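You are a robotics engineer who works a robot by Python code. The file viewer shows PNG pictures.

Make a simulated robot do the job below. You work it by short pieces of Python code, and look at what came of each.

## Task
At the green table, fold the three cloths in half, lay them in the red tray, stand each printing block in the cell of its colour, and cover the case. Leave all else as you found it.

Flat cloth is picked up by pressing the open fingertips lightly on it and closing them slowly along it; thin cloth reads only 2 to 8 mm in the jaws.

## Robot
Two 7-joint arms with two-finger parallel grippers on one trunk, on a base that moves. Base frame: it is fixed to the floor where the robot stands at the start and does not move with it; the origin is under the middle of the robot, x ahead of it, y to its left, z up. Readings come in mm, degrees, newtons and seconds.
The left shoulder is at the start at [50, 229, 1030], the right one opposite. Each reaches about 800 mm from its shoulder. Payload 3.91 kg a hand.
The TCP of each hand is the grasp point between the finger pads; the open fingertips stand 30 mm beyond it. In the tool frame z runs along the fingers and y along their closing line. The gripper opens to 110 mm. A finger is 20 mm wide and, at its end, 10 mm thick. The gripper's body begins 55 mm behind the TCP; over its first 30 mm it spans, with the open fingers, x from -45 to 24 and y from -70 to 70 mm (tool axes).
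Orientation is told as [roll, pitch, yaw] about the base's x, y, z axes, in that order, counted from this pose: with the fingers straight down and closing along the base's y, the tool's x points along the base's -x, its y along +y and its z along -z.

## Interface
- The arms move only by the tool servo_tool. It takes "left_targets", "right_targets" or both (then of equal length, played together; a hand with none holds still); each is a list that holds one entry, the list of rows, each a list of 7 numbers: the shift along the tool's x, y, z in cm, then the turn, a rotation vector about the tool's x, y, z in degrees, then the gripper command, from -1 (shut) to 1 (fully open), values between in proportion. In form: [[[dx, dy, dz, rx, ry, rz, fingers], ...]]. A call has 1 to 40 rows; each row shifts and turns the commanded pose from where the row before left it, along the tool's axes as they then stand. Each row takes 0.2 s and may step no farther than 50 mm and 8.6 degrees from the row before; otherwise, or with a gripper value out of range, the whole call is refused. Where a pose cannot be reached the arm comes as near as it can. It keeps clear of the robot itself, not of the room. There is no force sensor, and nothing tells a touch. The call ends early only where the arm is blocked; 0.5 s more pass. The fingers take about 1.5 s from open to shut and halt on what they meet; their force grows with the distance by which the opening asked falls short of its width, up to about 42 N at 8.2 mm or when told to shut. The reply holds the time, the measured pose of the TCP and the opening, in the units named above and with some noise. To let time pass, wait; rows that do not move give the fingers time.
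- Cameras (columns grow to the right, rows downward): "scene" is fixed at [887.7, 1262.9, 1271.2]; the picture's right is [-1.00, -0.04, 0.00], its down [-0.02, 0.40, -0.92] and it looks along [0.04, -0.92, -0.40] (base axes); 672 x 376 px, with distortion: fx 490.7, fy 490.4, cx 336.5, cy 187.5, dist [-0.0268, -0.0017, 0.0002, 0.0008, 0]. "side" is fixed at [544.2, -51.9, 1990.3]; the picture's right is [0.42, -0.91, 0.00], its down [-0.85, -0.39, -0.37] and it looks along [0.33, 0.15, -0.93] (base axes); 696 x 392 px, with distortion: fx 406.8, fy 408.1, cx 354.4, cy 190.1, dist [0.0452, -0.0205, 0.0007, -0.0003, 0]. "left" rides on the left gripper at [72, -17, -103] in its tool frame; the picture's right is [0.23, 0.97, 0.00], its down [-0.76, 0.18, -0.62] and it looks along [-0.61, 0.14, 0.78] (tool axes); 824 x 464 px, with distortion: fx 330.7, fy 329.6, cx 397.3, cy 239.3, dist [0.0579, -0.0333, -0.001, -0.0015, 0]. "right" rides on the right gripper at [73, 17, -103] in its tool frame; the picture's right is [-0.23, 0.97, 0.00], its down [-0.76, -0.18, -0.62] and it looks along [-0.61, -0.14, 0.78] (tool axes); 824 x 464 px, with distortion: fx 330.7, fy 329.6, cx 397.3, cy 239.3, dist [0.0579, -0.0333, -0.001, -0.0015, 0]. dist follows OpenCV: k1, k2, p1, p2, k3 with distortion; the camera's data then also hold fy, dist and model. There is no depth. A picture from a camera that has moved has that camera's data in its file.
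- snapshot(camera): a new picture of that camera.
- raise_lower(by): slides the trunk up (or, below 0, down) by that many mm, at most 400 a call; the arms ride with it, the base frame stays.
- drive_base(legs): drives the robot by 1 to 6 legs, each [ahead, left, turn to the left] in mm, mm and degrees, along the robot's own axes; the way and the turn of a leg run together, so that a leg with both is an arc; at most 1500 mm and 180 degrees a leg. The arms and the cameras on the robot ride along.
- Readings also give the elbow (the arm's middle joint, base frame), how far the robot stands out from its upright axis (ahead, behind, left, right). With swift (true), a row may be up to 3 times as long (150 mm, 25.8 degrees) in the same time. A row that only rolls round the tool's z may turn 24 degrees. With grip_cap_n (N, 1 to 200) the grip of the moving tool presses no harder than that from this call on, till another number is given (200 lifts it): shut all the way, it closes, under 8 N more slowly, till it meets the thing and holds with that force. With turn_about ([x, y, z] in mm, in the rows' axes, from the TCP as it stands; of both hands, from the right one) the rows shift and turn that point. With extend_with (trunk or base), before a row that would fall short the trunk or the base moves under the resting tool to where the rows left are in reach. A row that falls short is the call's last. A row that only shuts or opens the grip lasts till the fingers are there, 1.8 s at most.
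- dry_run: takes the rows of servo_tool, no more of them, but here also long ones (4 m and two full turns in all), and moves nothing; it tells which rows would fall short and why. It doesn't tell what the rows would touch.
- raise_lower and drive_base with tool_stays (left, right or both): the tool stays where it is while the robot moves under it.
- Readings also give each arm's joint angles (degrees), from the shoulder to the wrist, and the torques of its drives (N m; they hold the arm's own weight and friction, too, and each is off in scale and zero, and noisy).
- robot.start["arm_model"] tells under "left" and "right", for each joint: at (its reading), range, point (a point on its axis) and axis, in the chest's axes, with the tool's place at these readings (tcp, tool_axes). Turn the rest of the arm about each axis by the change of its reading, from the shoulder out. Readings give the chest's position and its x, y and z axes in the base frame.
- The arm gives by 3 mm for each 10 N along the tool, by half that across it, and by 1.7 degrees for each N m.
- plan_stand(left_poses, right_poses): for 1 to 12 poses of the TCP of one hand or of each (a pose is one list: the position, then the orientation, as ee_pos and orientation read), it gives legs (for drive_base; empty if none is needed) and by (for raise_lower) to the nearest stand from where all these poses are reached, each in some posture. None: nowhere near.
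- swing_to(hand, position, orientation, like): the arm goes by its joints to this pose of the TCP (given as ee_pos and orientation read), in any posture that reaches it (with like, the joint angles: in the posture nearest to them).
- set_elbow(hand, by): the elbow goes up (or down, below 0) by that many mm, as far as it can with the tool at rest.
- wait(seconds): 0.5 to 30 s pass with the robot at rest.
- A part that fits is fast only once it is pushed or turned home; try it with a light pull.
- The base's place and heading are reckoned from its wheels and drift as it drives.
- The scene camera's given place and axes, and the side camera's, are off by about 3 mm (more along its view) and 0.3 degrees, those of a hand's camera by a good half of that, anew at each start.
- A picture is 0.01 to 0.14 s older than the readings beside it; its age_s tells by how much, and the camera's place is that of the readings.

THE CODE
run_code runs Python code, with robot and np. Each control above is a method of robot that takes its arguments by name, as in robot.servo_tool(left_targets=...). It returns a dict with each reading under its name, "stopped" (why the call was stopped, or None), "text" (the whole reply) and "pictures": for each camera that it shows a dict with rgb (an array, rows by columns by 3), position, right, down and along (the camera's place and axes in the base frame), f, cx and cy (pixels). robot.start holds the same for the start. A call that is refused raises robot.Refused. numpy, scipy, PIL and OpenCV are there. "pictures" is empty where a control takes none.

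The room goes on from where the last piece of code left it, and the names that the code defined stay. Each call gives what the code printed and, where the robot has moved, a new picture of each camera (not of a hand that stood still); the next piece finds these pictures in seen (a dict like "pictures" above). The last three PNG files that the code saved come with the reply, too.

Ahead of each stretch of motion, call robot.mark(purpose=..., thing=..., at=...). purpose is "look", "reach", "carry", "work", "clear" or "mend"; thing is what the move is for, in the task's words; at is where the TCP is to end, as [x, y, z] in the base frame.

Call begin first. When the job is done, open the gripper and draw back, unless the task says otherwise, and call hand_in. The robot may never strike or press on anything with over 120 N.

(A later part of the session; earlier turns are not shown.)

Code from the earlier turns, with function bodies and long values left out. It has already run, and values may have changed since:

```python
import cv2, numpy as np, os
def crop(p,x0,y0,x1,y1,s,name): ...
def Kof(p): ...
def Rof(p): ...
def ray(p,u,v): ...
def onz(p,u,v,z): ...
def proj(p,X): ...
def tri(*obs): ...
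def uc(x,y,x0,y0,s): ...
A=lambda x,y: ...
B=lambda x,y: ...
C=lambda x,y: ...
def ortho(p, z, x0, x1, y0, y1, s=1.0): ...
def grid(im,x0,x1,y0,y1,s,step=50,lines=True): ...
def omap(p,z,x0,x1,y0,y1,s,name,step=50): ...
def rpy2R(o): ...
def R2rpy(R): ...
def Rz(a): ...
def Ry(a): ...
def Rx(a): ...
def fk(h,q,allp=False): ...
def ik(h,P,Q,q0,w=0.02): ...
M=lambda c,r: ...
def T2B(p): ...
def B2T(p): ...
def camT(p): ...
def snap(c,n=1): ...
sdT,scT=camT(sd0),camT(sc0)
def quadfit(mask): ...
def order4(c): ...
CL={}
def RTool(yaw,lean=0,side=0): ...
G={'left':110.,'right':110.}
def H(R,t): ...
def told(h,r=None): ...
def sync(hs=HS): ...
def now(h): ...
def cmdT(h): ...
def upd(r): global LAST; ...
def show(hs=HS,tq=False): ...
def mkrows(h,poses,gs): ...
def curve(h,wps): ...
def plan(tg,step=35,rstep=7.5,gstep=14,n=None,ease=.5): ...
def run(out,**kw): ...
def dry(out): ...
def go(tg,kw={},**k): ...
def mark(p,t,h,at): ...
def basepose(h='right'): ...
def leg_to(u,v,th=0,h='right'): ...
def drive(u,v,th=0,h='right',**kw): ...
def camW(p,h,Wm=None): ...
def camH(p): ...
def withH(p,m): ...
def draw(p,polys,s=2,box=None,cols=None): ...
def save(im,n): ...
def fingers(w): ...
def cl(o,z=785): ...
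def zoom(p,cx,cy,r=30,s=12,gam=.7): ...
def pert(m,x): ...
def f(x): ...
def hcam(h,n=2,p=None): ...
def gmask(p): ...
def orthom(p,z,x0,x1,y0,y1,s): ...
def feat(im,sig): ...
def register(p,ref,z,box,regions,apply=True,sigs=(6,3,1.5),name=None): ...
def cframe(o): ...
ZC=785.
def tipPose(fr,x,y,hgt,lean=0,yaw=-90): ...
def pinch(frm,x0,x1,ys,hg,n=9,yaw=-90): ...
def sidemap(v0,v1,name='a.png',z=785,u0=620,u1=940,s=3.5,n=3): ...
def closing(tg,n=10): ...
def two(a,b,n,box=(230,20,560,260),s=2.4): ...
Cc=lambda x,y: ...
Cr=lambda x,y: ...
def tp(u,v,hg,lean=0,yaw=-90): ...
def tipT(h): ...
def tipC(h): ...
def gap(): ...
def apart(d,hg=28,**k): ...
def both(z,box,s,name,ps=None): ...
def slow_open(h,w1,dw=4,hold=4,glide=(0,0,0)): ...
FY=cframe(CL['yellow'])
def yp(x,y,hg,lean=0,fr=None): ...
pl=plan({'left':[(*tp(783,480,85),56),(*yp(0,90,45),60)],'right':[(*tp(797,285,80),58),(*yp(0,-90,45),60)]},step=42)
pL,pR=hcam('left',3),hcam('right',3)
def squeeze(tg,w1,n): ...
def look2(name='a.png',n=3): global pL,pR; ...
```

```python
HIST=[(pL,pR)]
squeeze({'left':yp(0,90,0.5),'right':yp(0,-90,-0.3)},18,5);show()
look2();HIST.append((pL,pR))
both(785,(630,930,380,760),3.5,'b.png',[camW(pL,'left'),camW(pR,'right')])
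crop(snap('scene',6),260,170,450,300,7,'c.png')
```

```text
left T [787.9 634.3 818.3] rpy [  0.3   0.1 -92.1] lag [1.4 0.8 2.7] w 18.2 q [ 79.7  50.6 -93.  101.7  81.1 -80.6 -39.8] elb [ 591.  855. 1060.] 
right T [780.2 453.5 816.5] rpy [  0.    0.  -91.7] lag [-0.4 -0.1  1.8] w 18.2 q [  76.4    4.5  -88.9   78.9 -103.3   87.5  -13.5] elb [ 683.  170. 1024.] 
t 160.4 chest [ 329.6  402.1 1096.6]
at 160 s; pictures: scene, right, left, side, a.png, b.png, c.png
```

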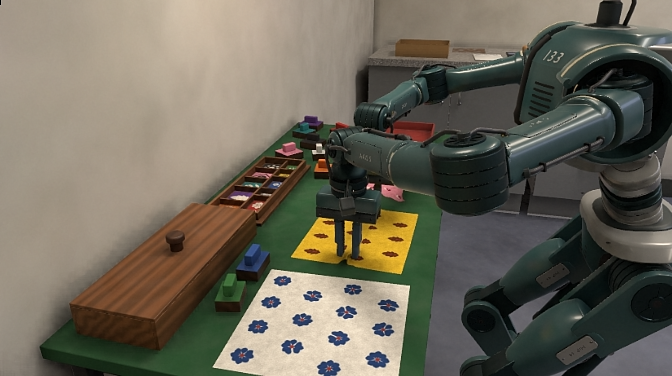

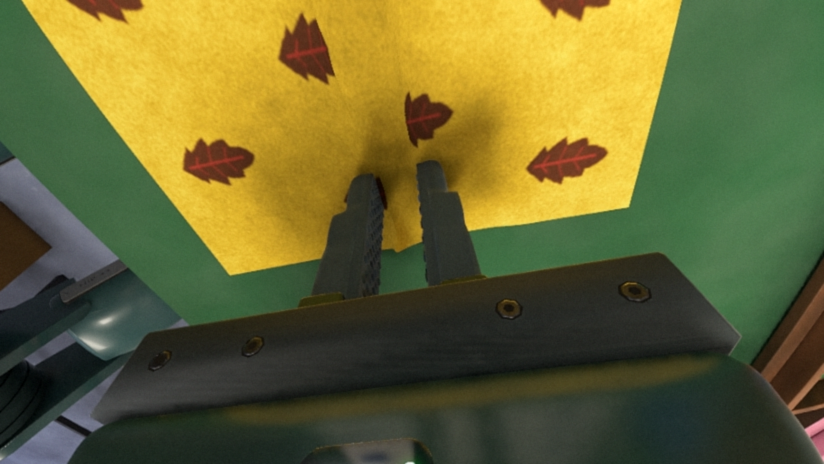

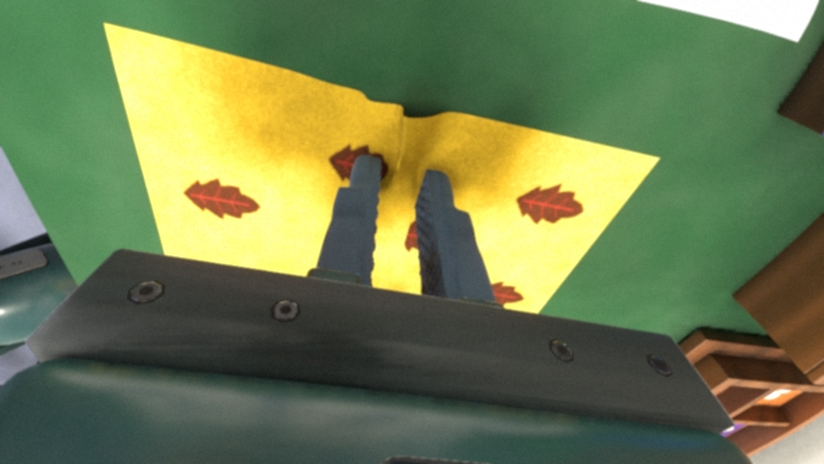

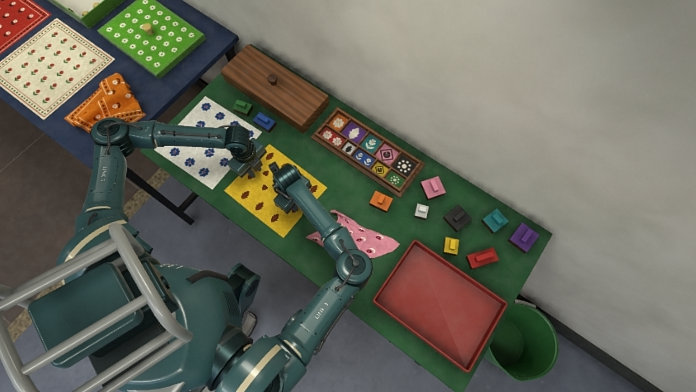

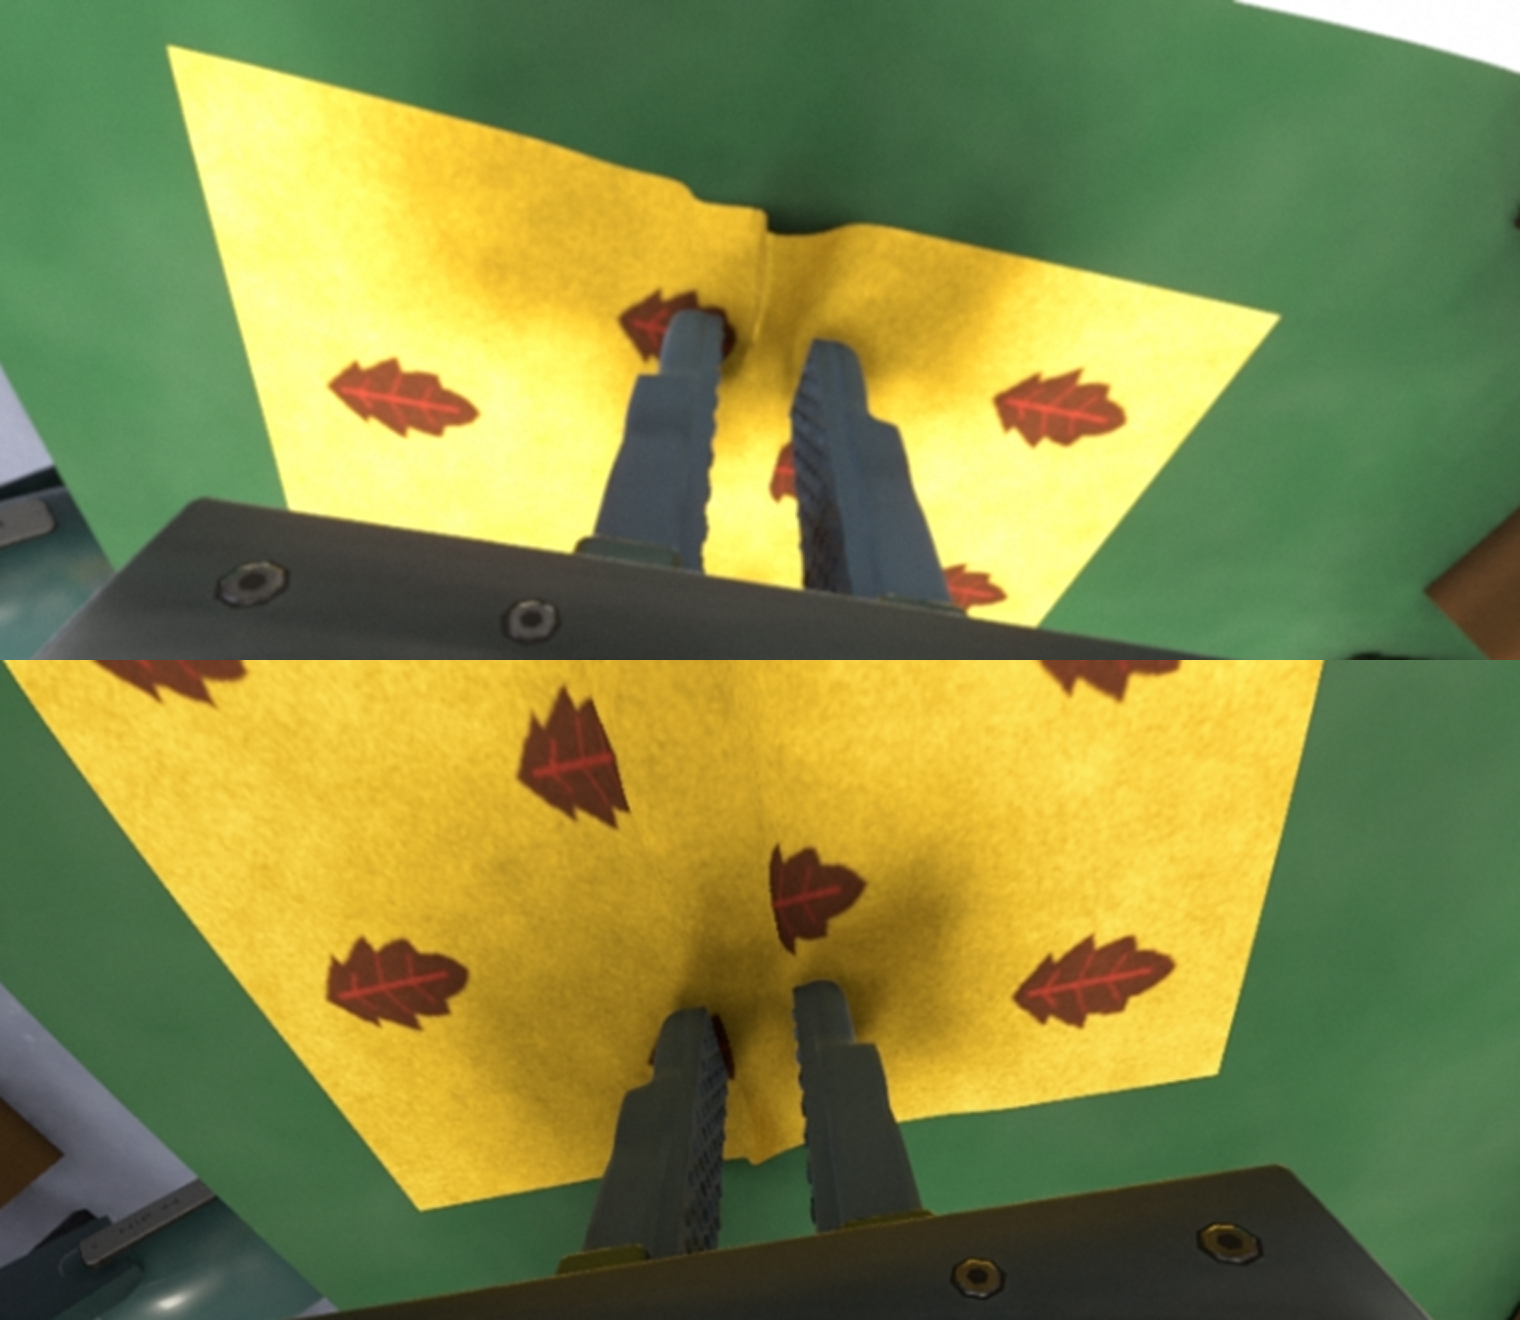

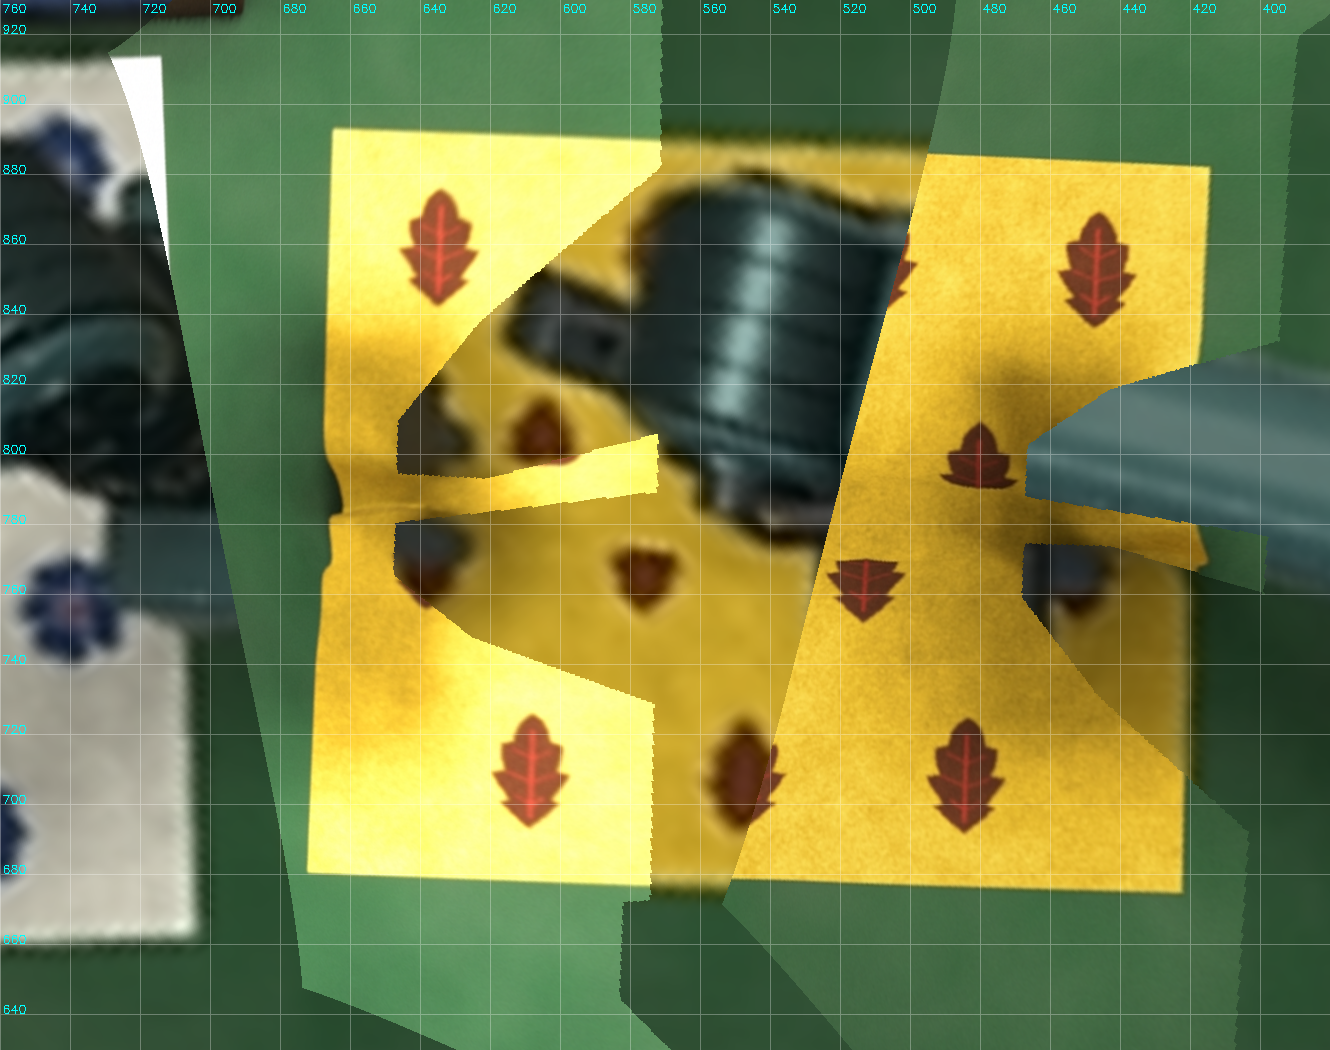

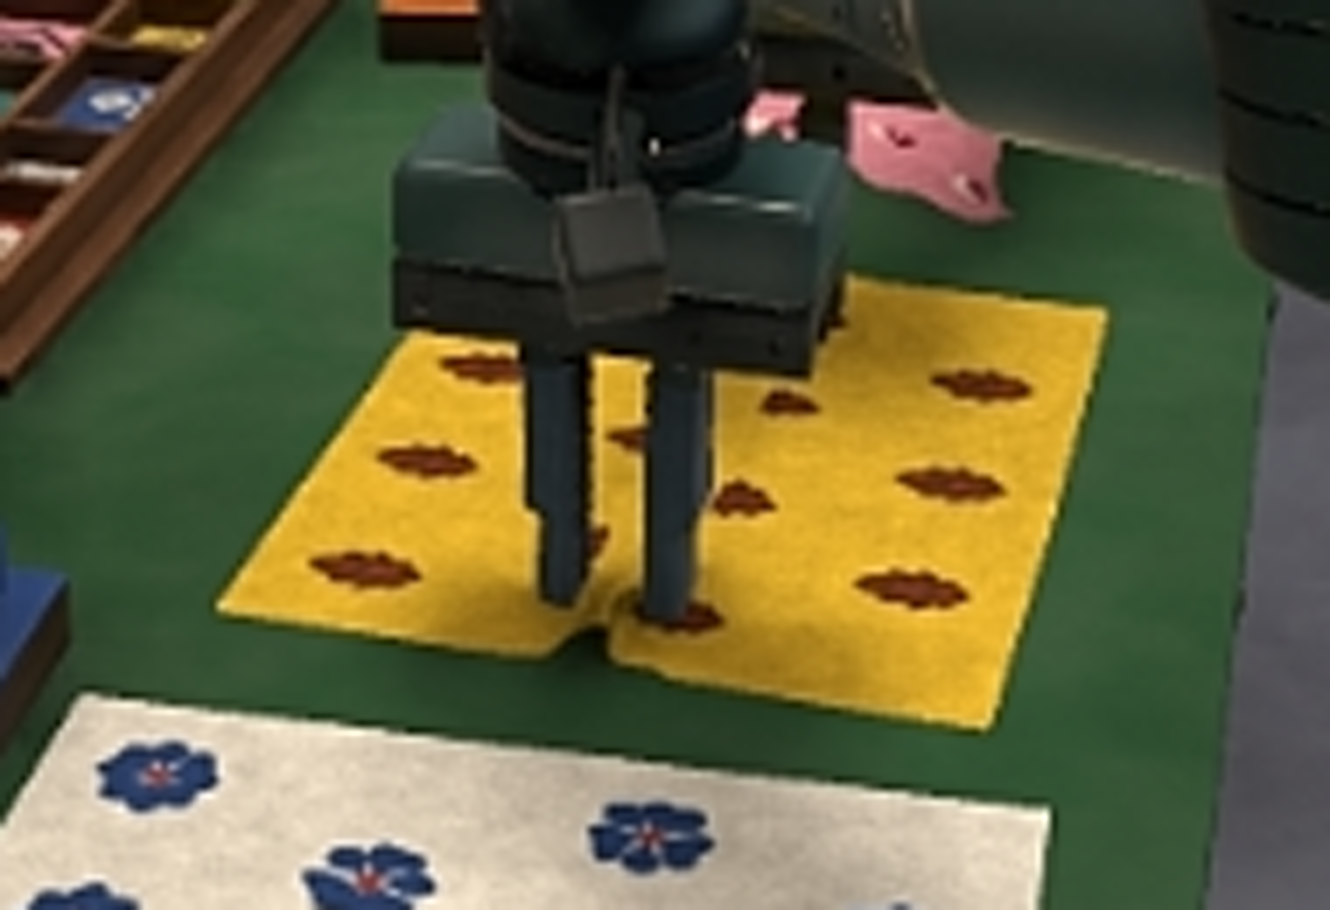

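```python
closing({'left':yp(0,90,0.8),'right':yp(0,-90,0)},5);show()
look2();HIST.append((pL,pR))
crop(snap('scene',6),260,170,450,300,7,'c.png')
```

```text
left T [787.9 634.4 818.3] rpy [  0.3   0.1 -91.8] lag [1.3 0.9 2.5] w 1.8 q [ 79.6  50.7 -92.9 101.8  81.  -80.6 -39.5] elb [ 591.  855. 1060.] 
right T [780.3 453.5 816.6] rpy [  0.2   0.  -91.6] lag [-0.3 -0.1  1.6] w 1.6 q [  76.4    4.6  -88.9   79.1 -103.4   87.4  -13.4] elb [ 683.  170. 1025.] 
t 163.0 chest [ 329.7  402.3 1096.7]
at 163 s; pictures: scene, right, left, side, a.png, c.png
```

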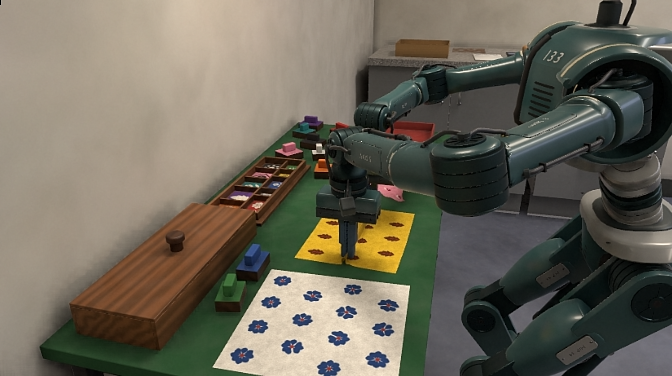

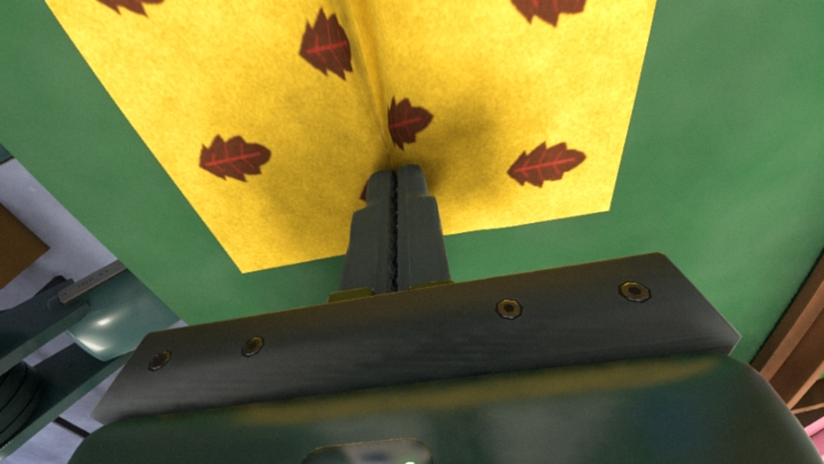

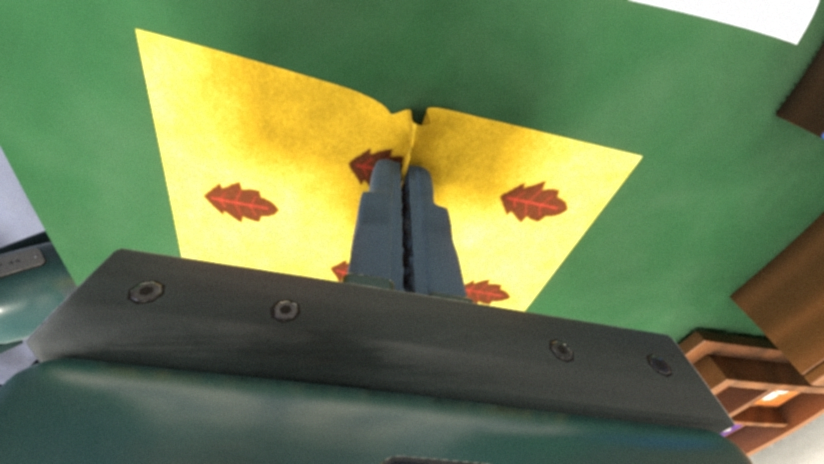

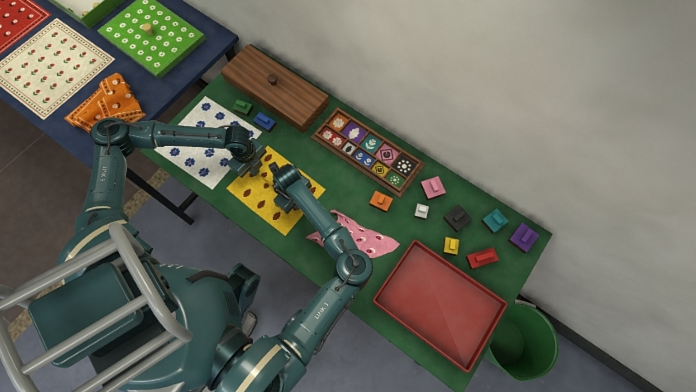

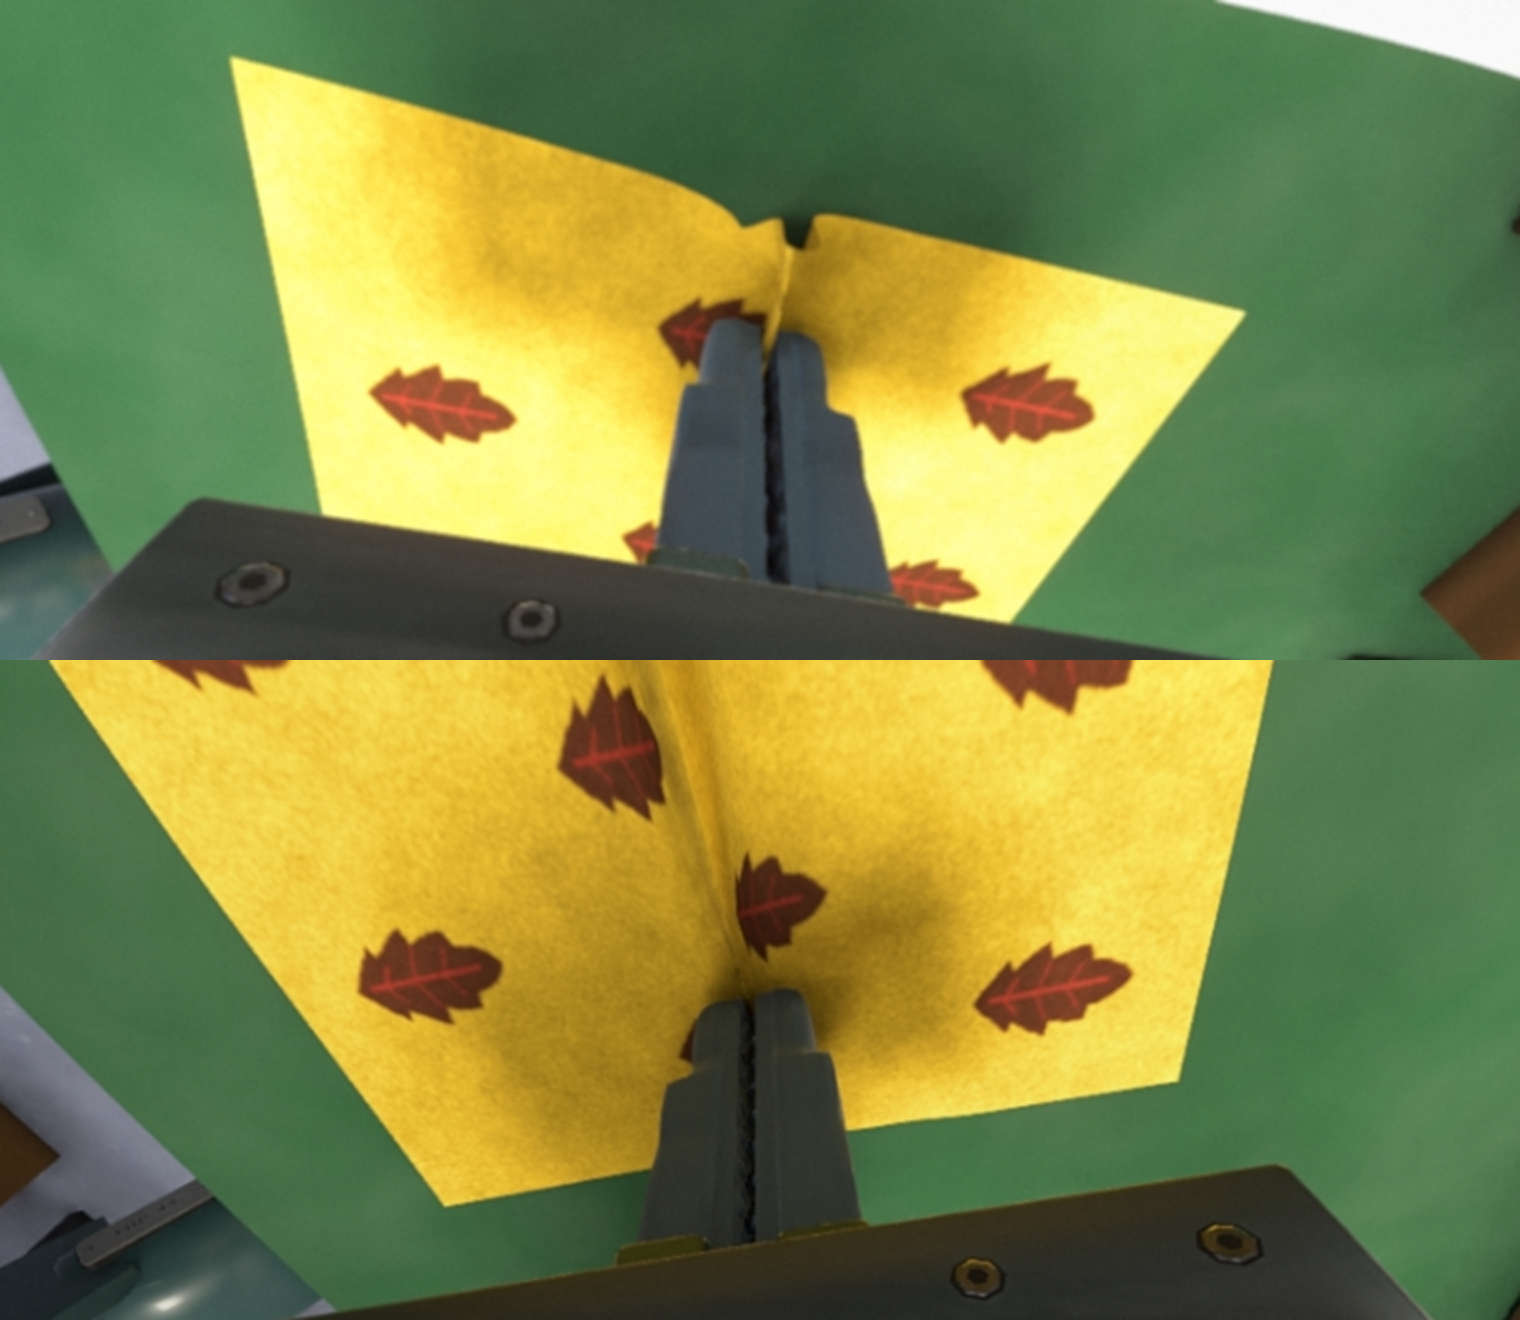

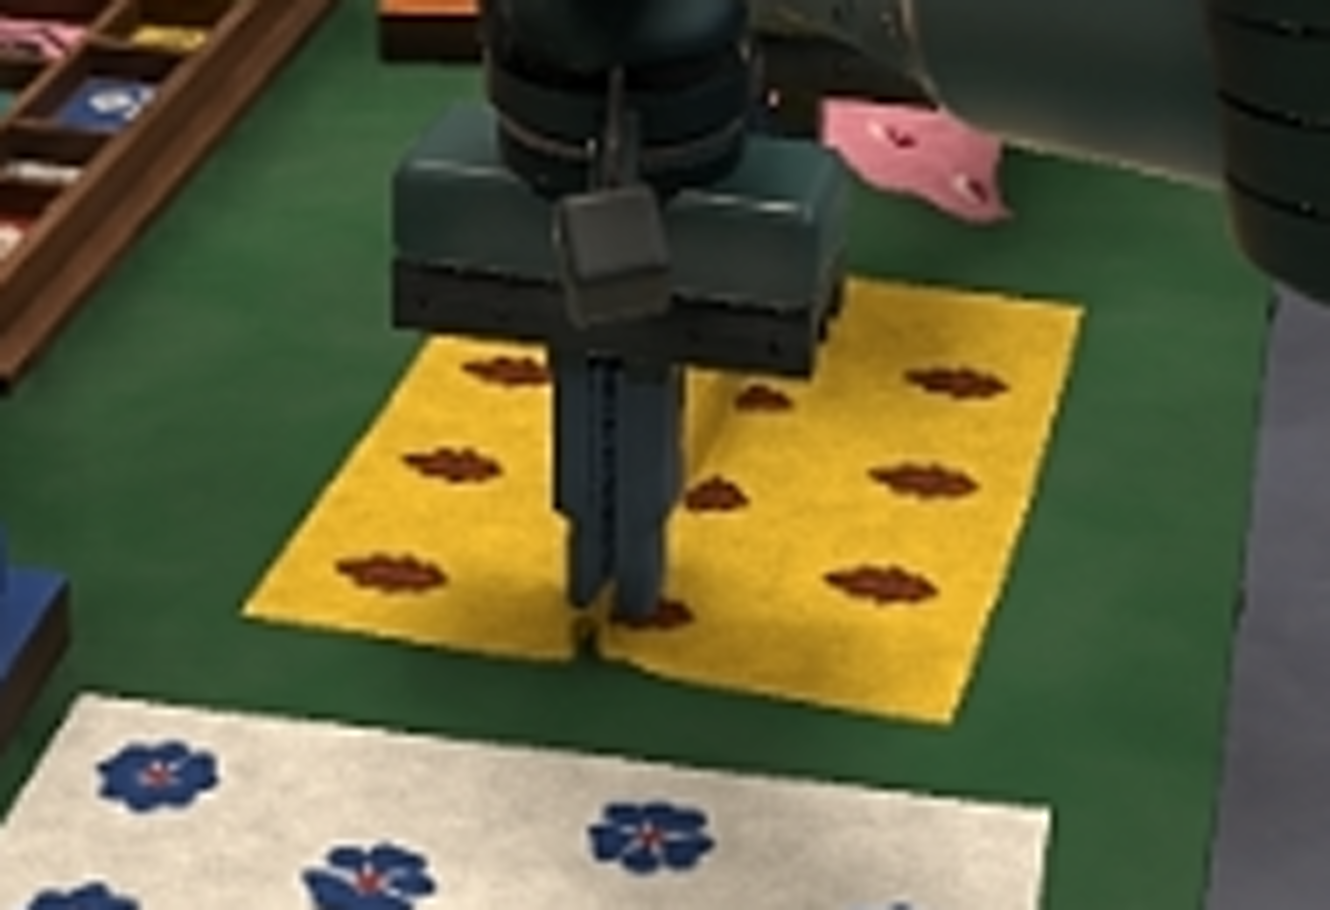

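```python
mark('work','yellow cloth','left',yp(10,90,130)[0])
go({'left':[(*yp(0,90,60),0),(*yp(8,90,130),0)],'right':[(*yp(0,-90,60),0),(*yp(8,-90,130),0)]},step=20);show()
look2();HIST.append((pL,pR))
sA=snap('scene',6);crop(sA,260,130,450,300,7,'c.png')
crop(snap('side',4),200,110,360,260,7,'b.png')
```

```text
left T [794.9 634.3 946.2] rpy [  0.1  -0.1 -91.7] lag [0.3 1.  1.2] w 1.8 q [ 93.1  50.8 -86.8 102.   93.  -94.9 -40.1] elb [ 593.  856. 1109.] 
right T [788.3 453.  945. ] rpy [  0.1   0.2 -91.6] lag [-0.3 -0.4  0. ] w 1.6 q [ 88.3   4.2 -80.3  79.4 -93.5  98.9 -13.4] elb [ 692.  172. 1089.] 
t 165.0 chest [ 330.4  402.4 1094.8]
at 168 s; pictures: scene, right, left, side, a.png, c.png, b.png
```

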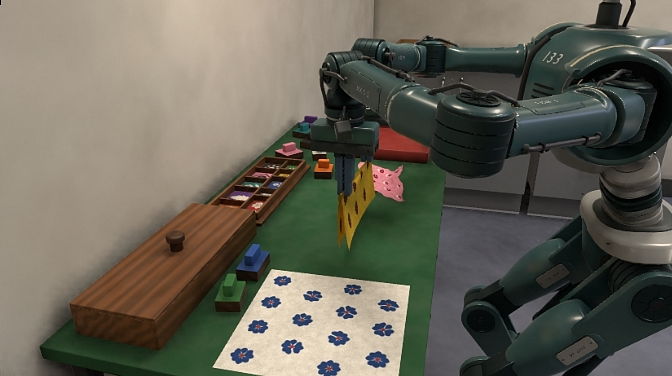

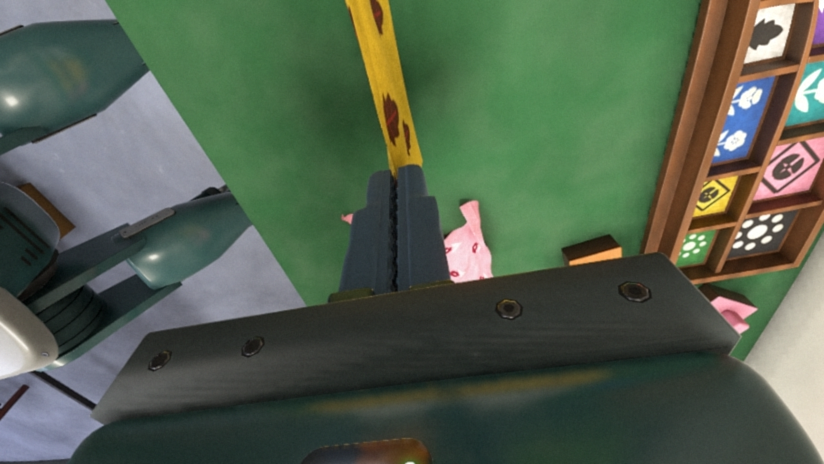

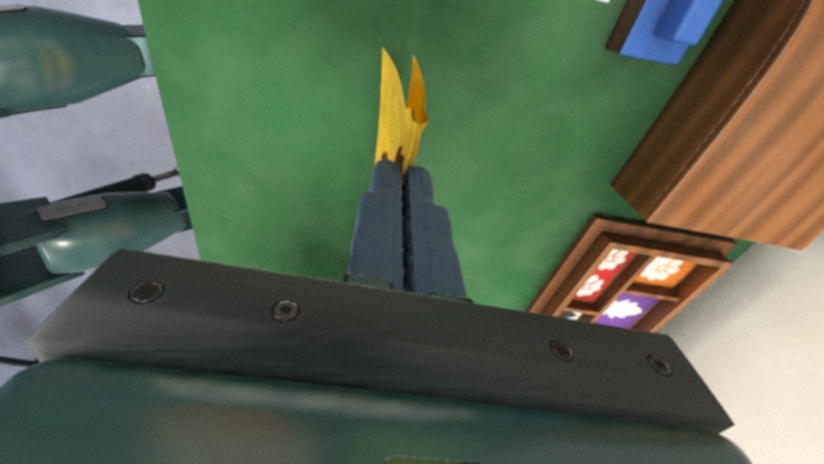

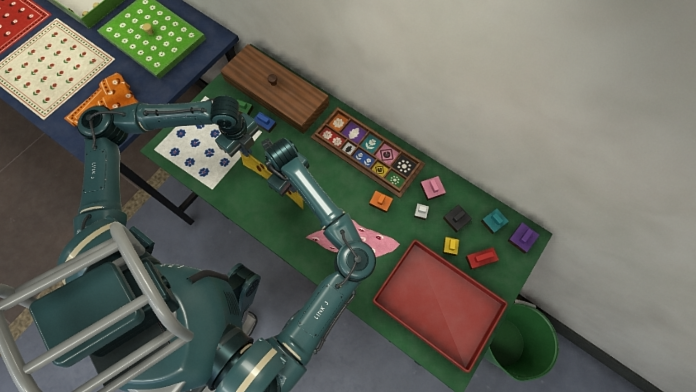

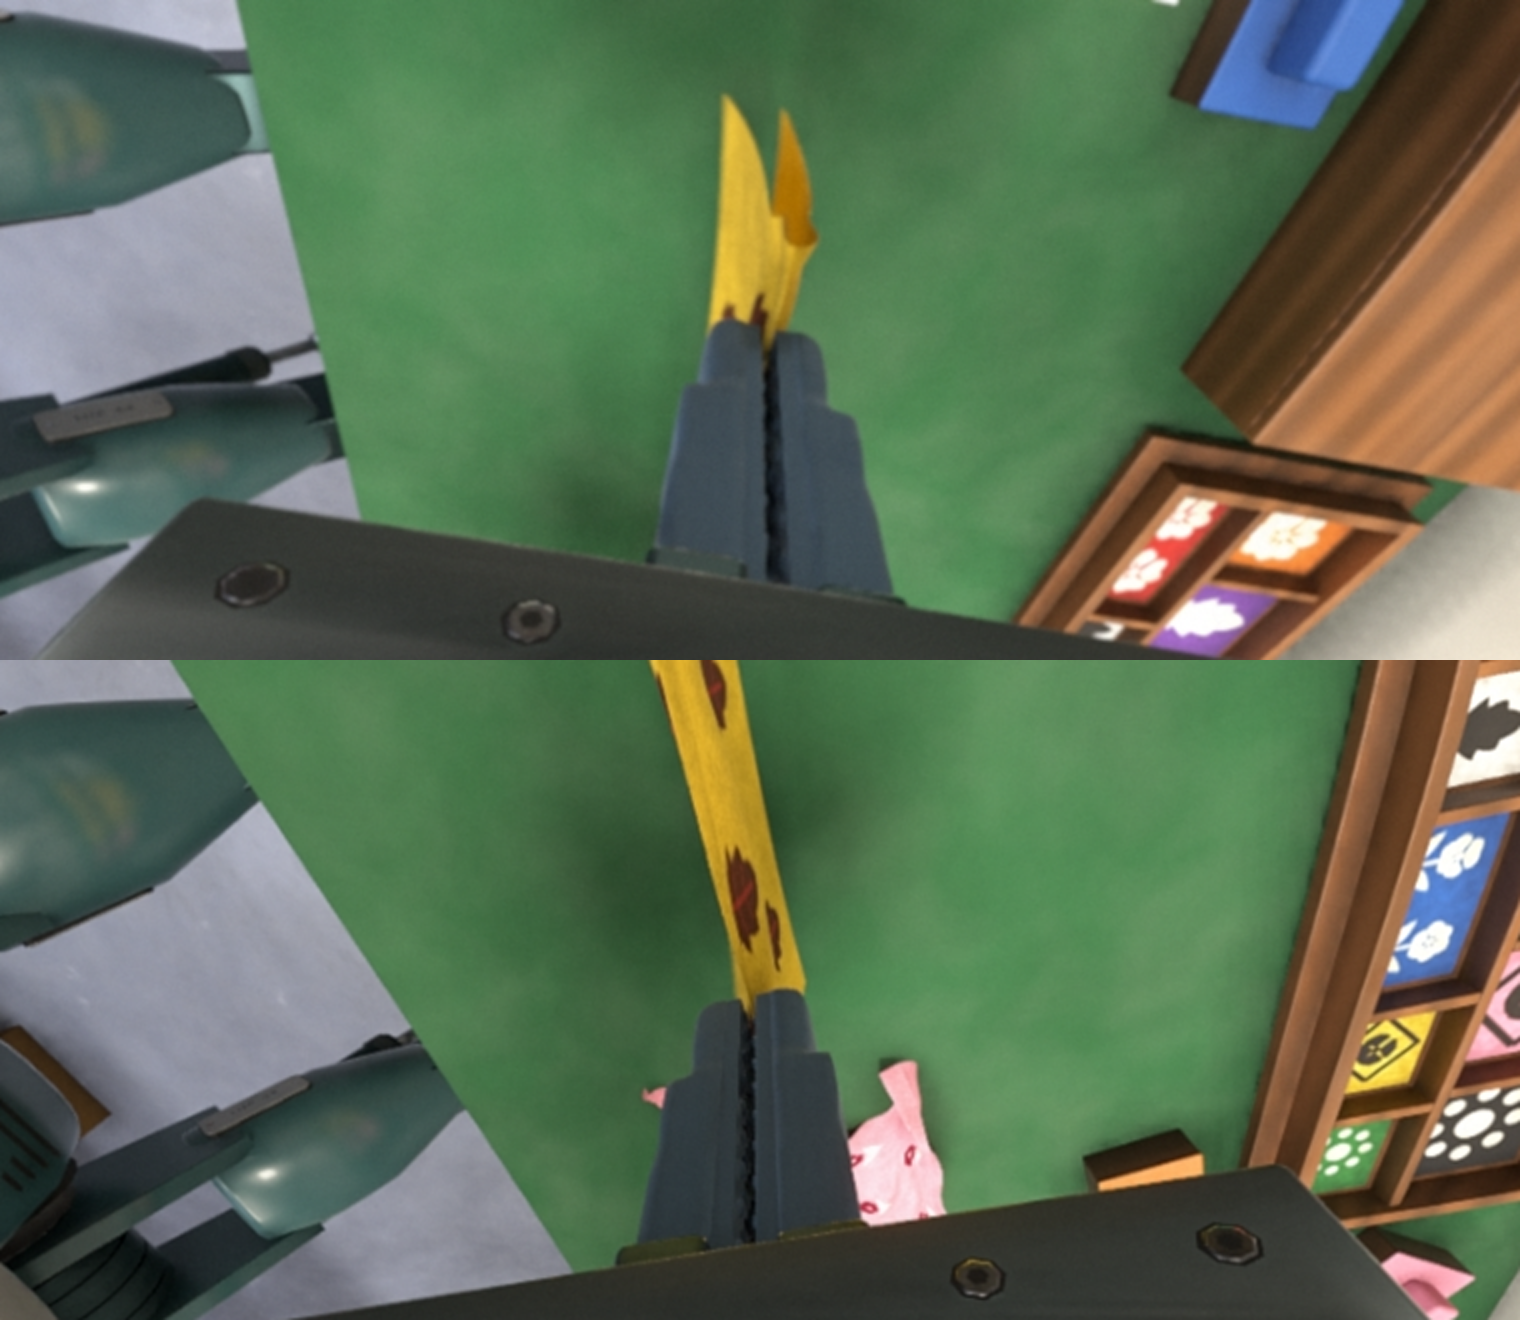

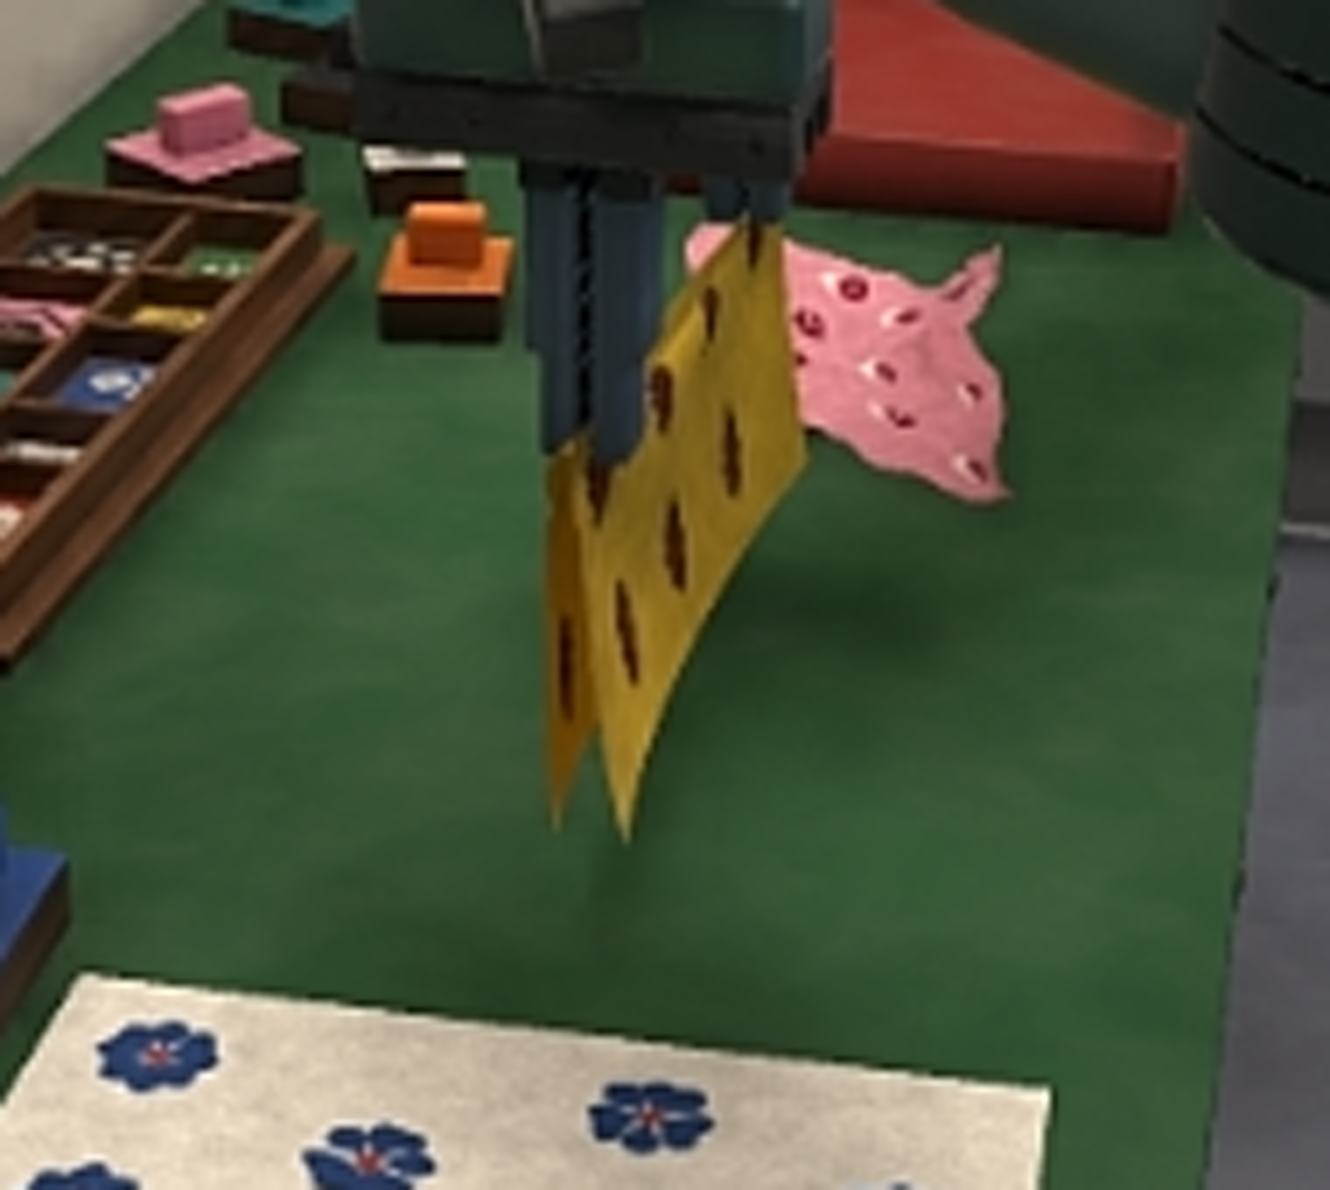

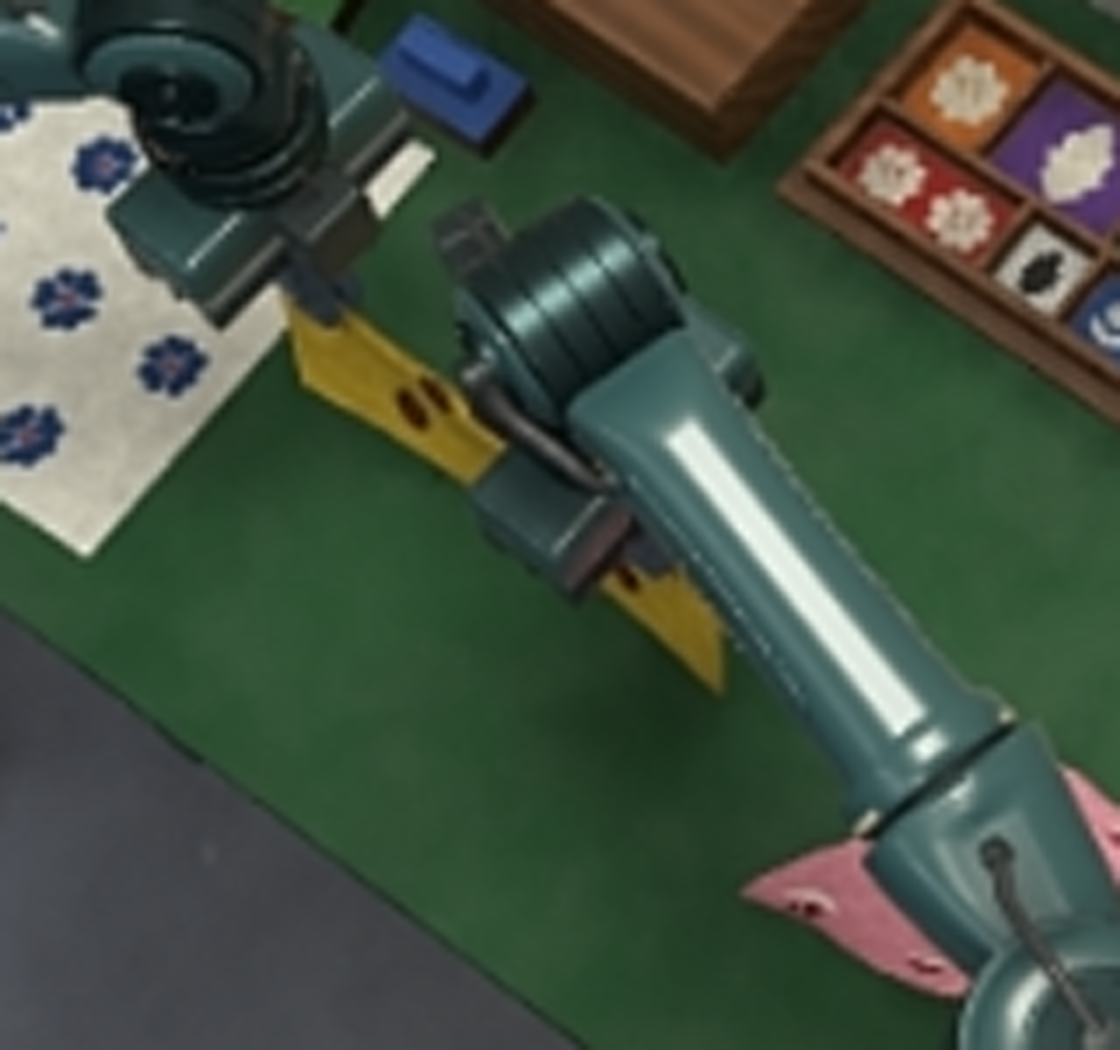

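```python
sT=camT(sA);lW=camW(pL,'left');sd_=camT(snap('side',4))
print('near-left corner',tri((sT,*uc(627,840,260,130,7)),(lW,*uc(724,93,20,0,2))))
print('far-left corner',tri((sT,*uc(557,830,260,130,7)),(lW,*uc(783,108,20,0,2))))
print('near-right corner',tri((sT,*uc(808,458,260,130,7)),(sd_,*uc(724,692,200,110,7))))
upd(robot.wait(seconds=8));sB=snap('scene',8)
save(np.hstack([cv2.resize(p['rgb'][150:265,325:390],None,fx=10,fy=10,interpolation=cv2.INTER_CUBIC) for p in (sA,sB)]),'a.png')
```

```text
near-left corner (array([777.7, 668.7, 820.9]), [0.3, 0.3])
far-left corner (array([795.8, 668.6, 821.2]), [0.7, 0.7])
near-right corner (array([774.5, 420.2, 820.1]), [0.9, 0.9])
at 179 s; pictures: scene, side, a.png
```

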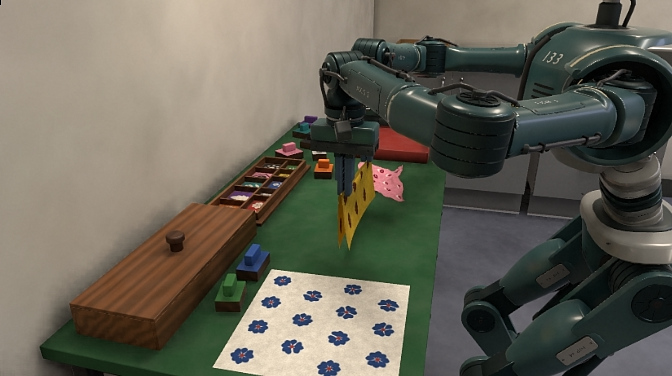

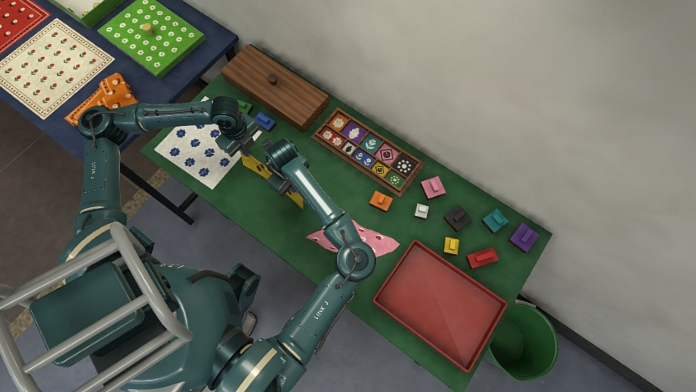

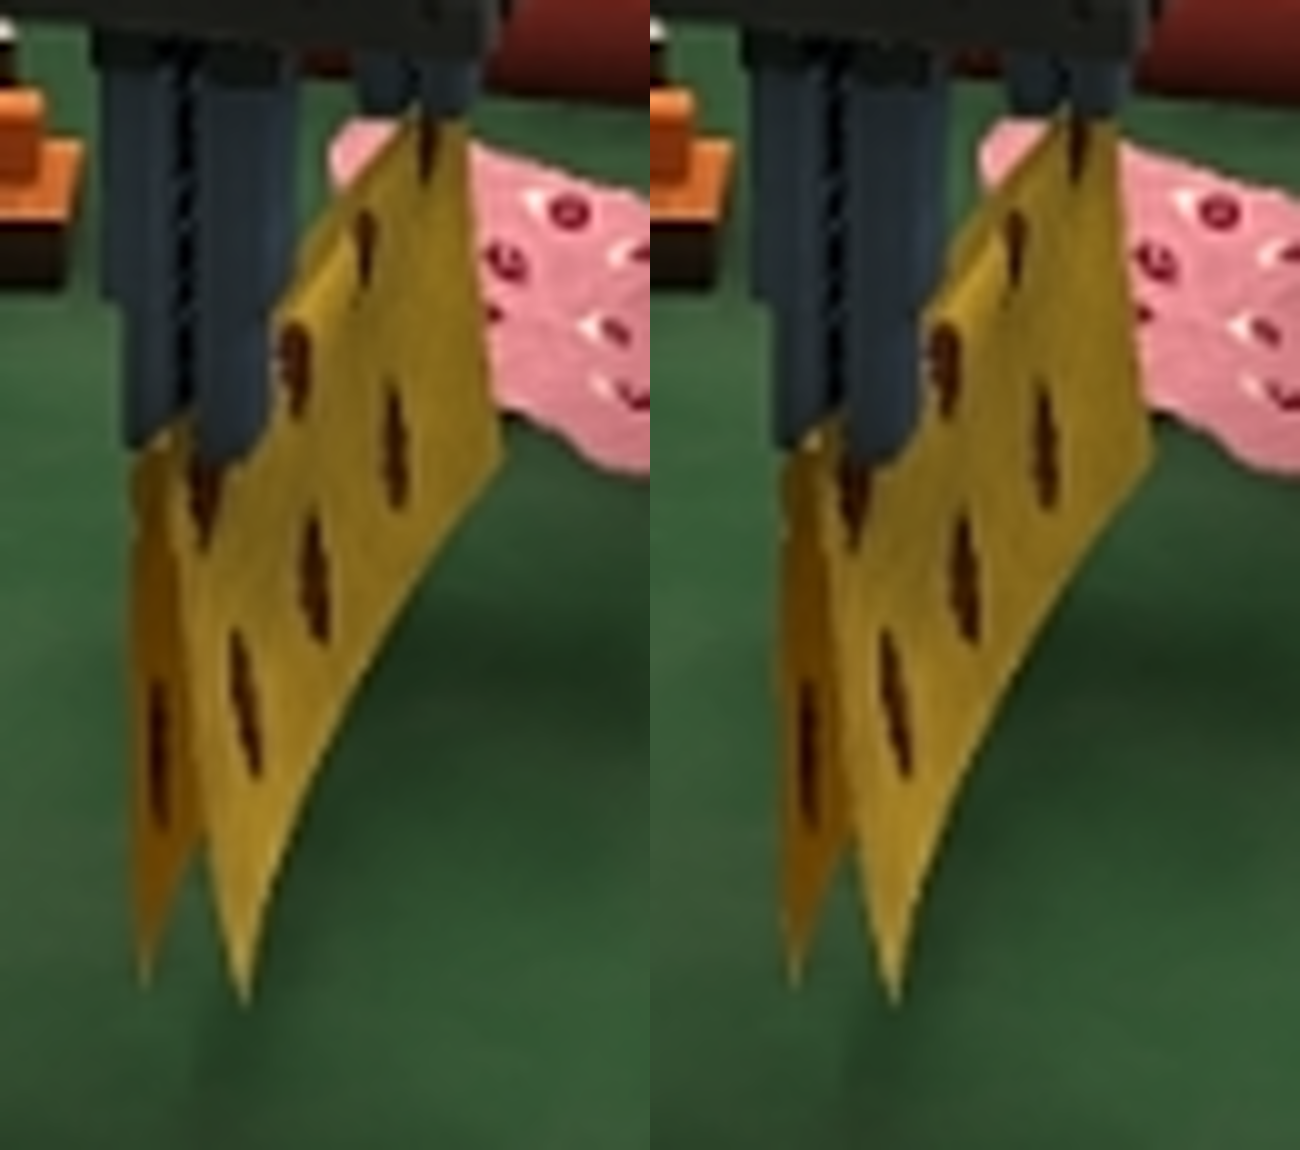

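```python
way=[(45,112,0),(22,92,8),(-45,45,20),(-95,9,26)]
mark('work','yellow cloth','left',yp(-95,90,9,26)[0])
pl=plan({'left':[(*yp(x,90,hh,ln),0) for x,hh,ln in way],'right':[(*yp(x,-90,hh,ln),0) for x,hh,ln in way]},step=17)
r=dry(pl)
if 'every row' in r['text']:
    run(pl);show();look2();HIST.append((pL,pR))
    crop(snap('scene',6),260,170,450,300,7,'c.png')
    both(787,(630,930,380,760),3.5,'b.png',[camW(pL,'left'),camW(pR,'right')])
```

```text
15 rows: every row is in reach
left T [678.8 637.7 821.1] rpy [ 25.8   0.  -91.9] lag [0.3 0.6 0.1] w 1.8 q [ 71.7  71.  -98.5 141.4  40.  -72.1 -11.9] elb [ 495.  916. 1058.] 
right T [672.7 456.7 820.2] rpy [ 26.    0.2 -91.7] lag [ 0.2 -0.5 -0.7] w 1.6 q [  78.7    3.3 -101.8  113.4 -129.1   94.1   24.7] elb [ 685.  176. 1031.] 
t 182.9 chest [ 330.3  402.3 1096. ]
at 183 s; pictures: scene, right, left, side, a.png, c.png, b.png
```

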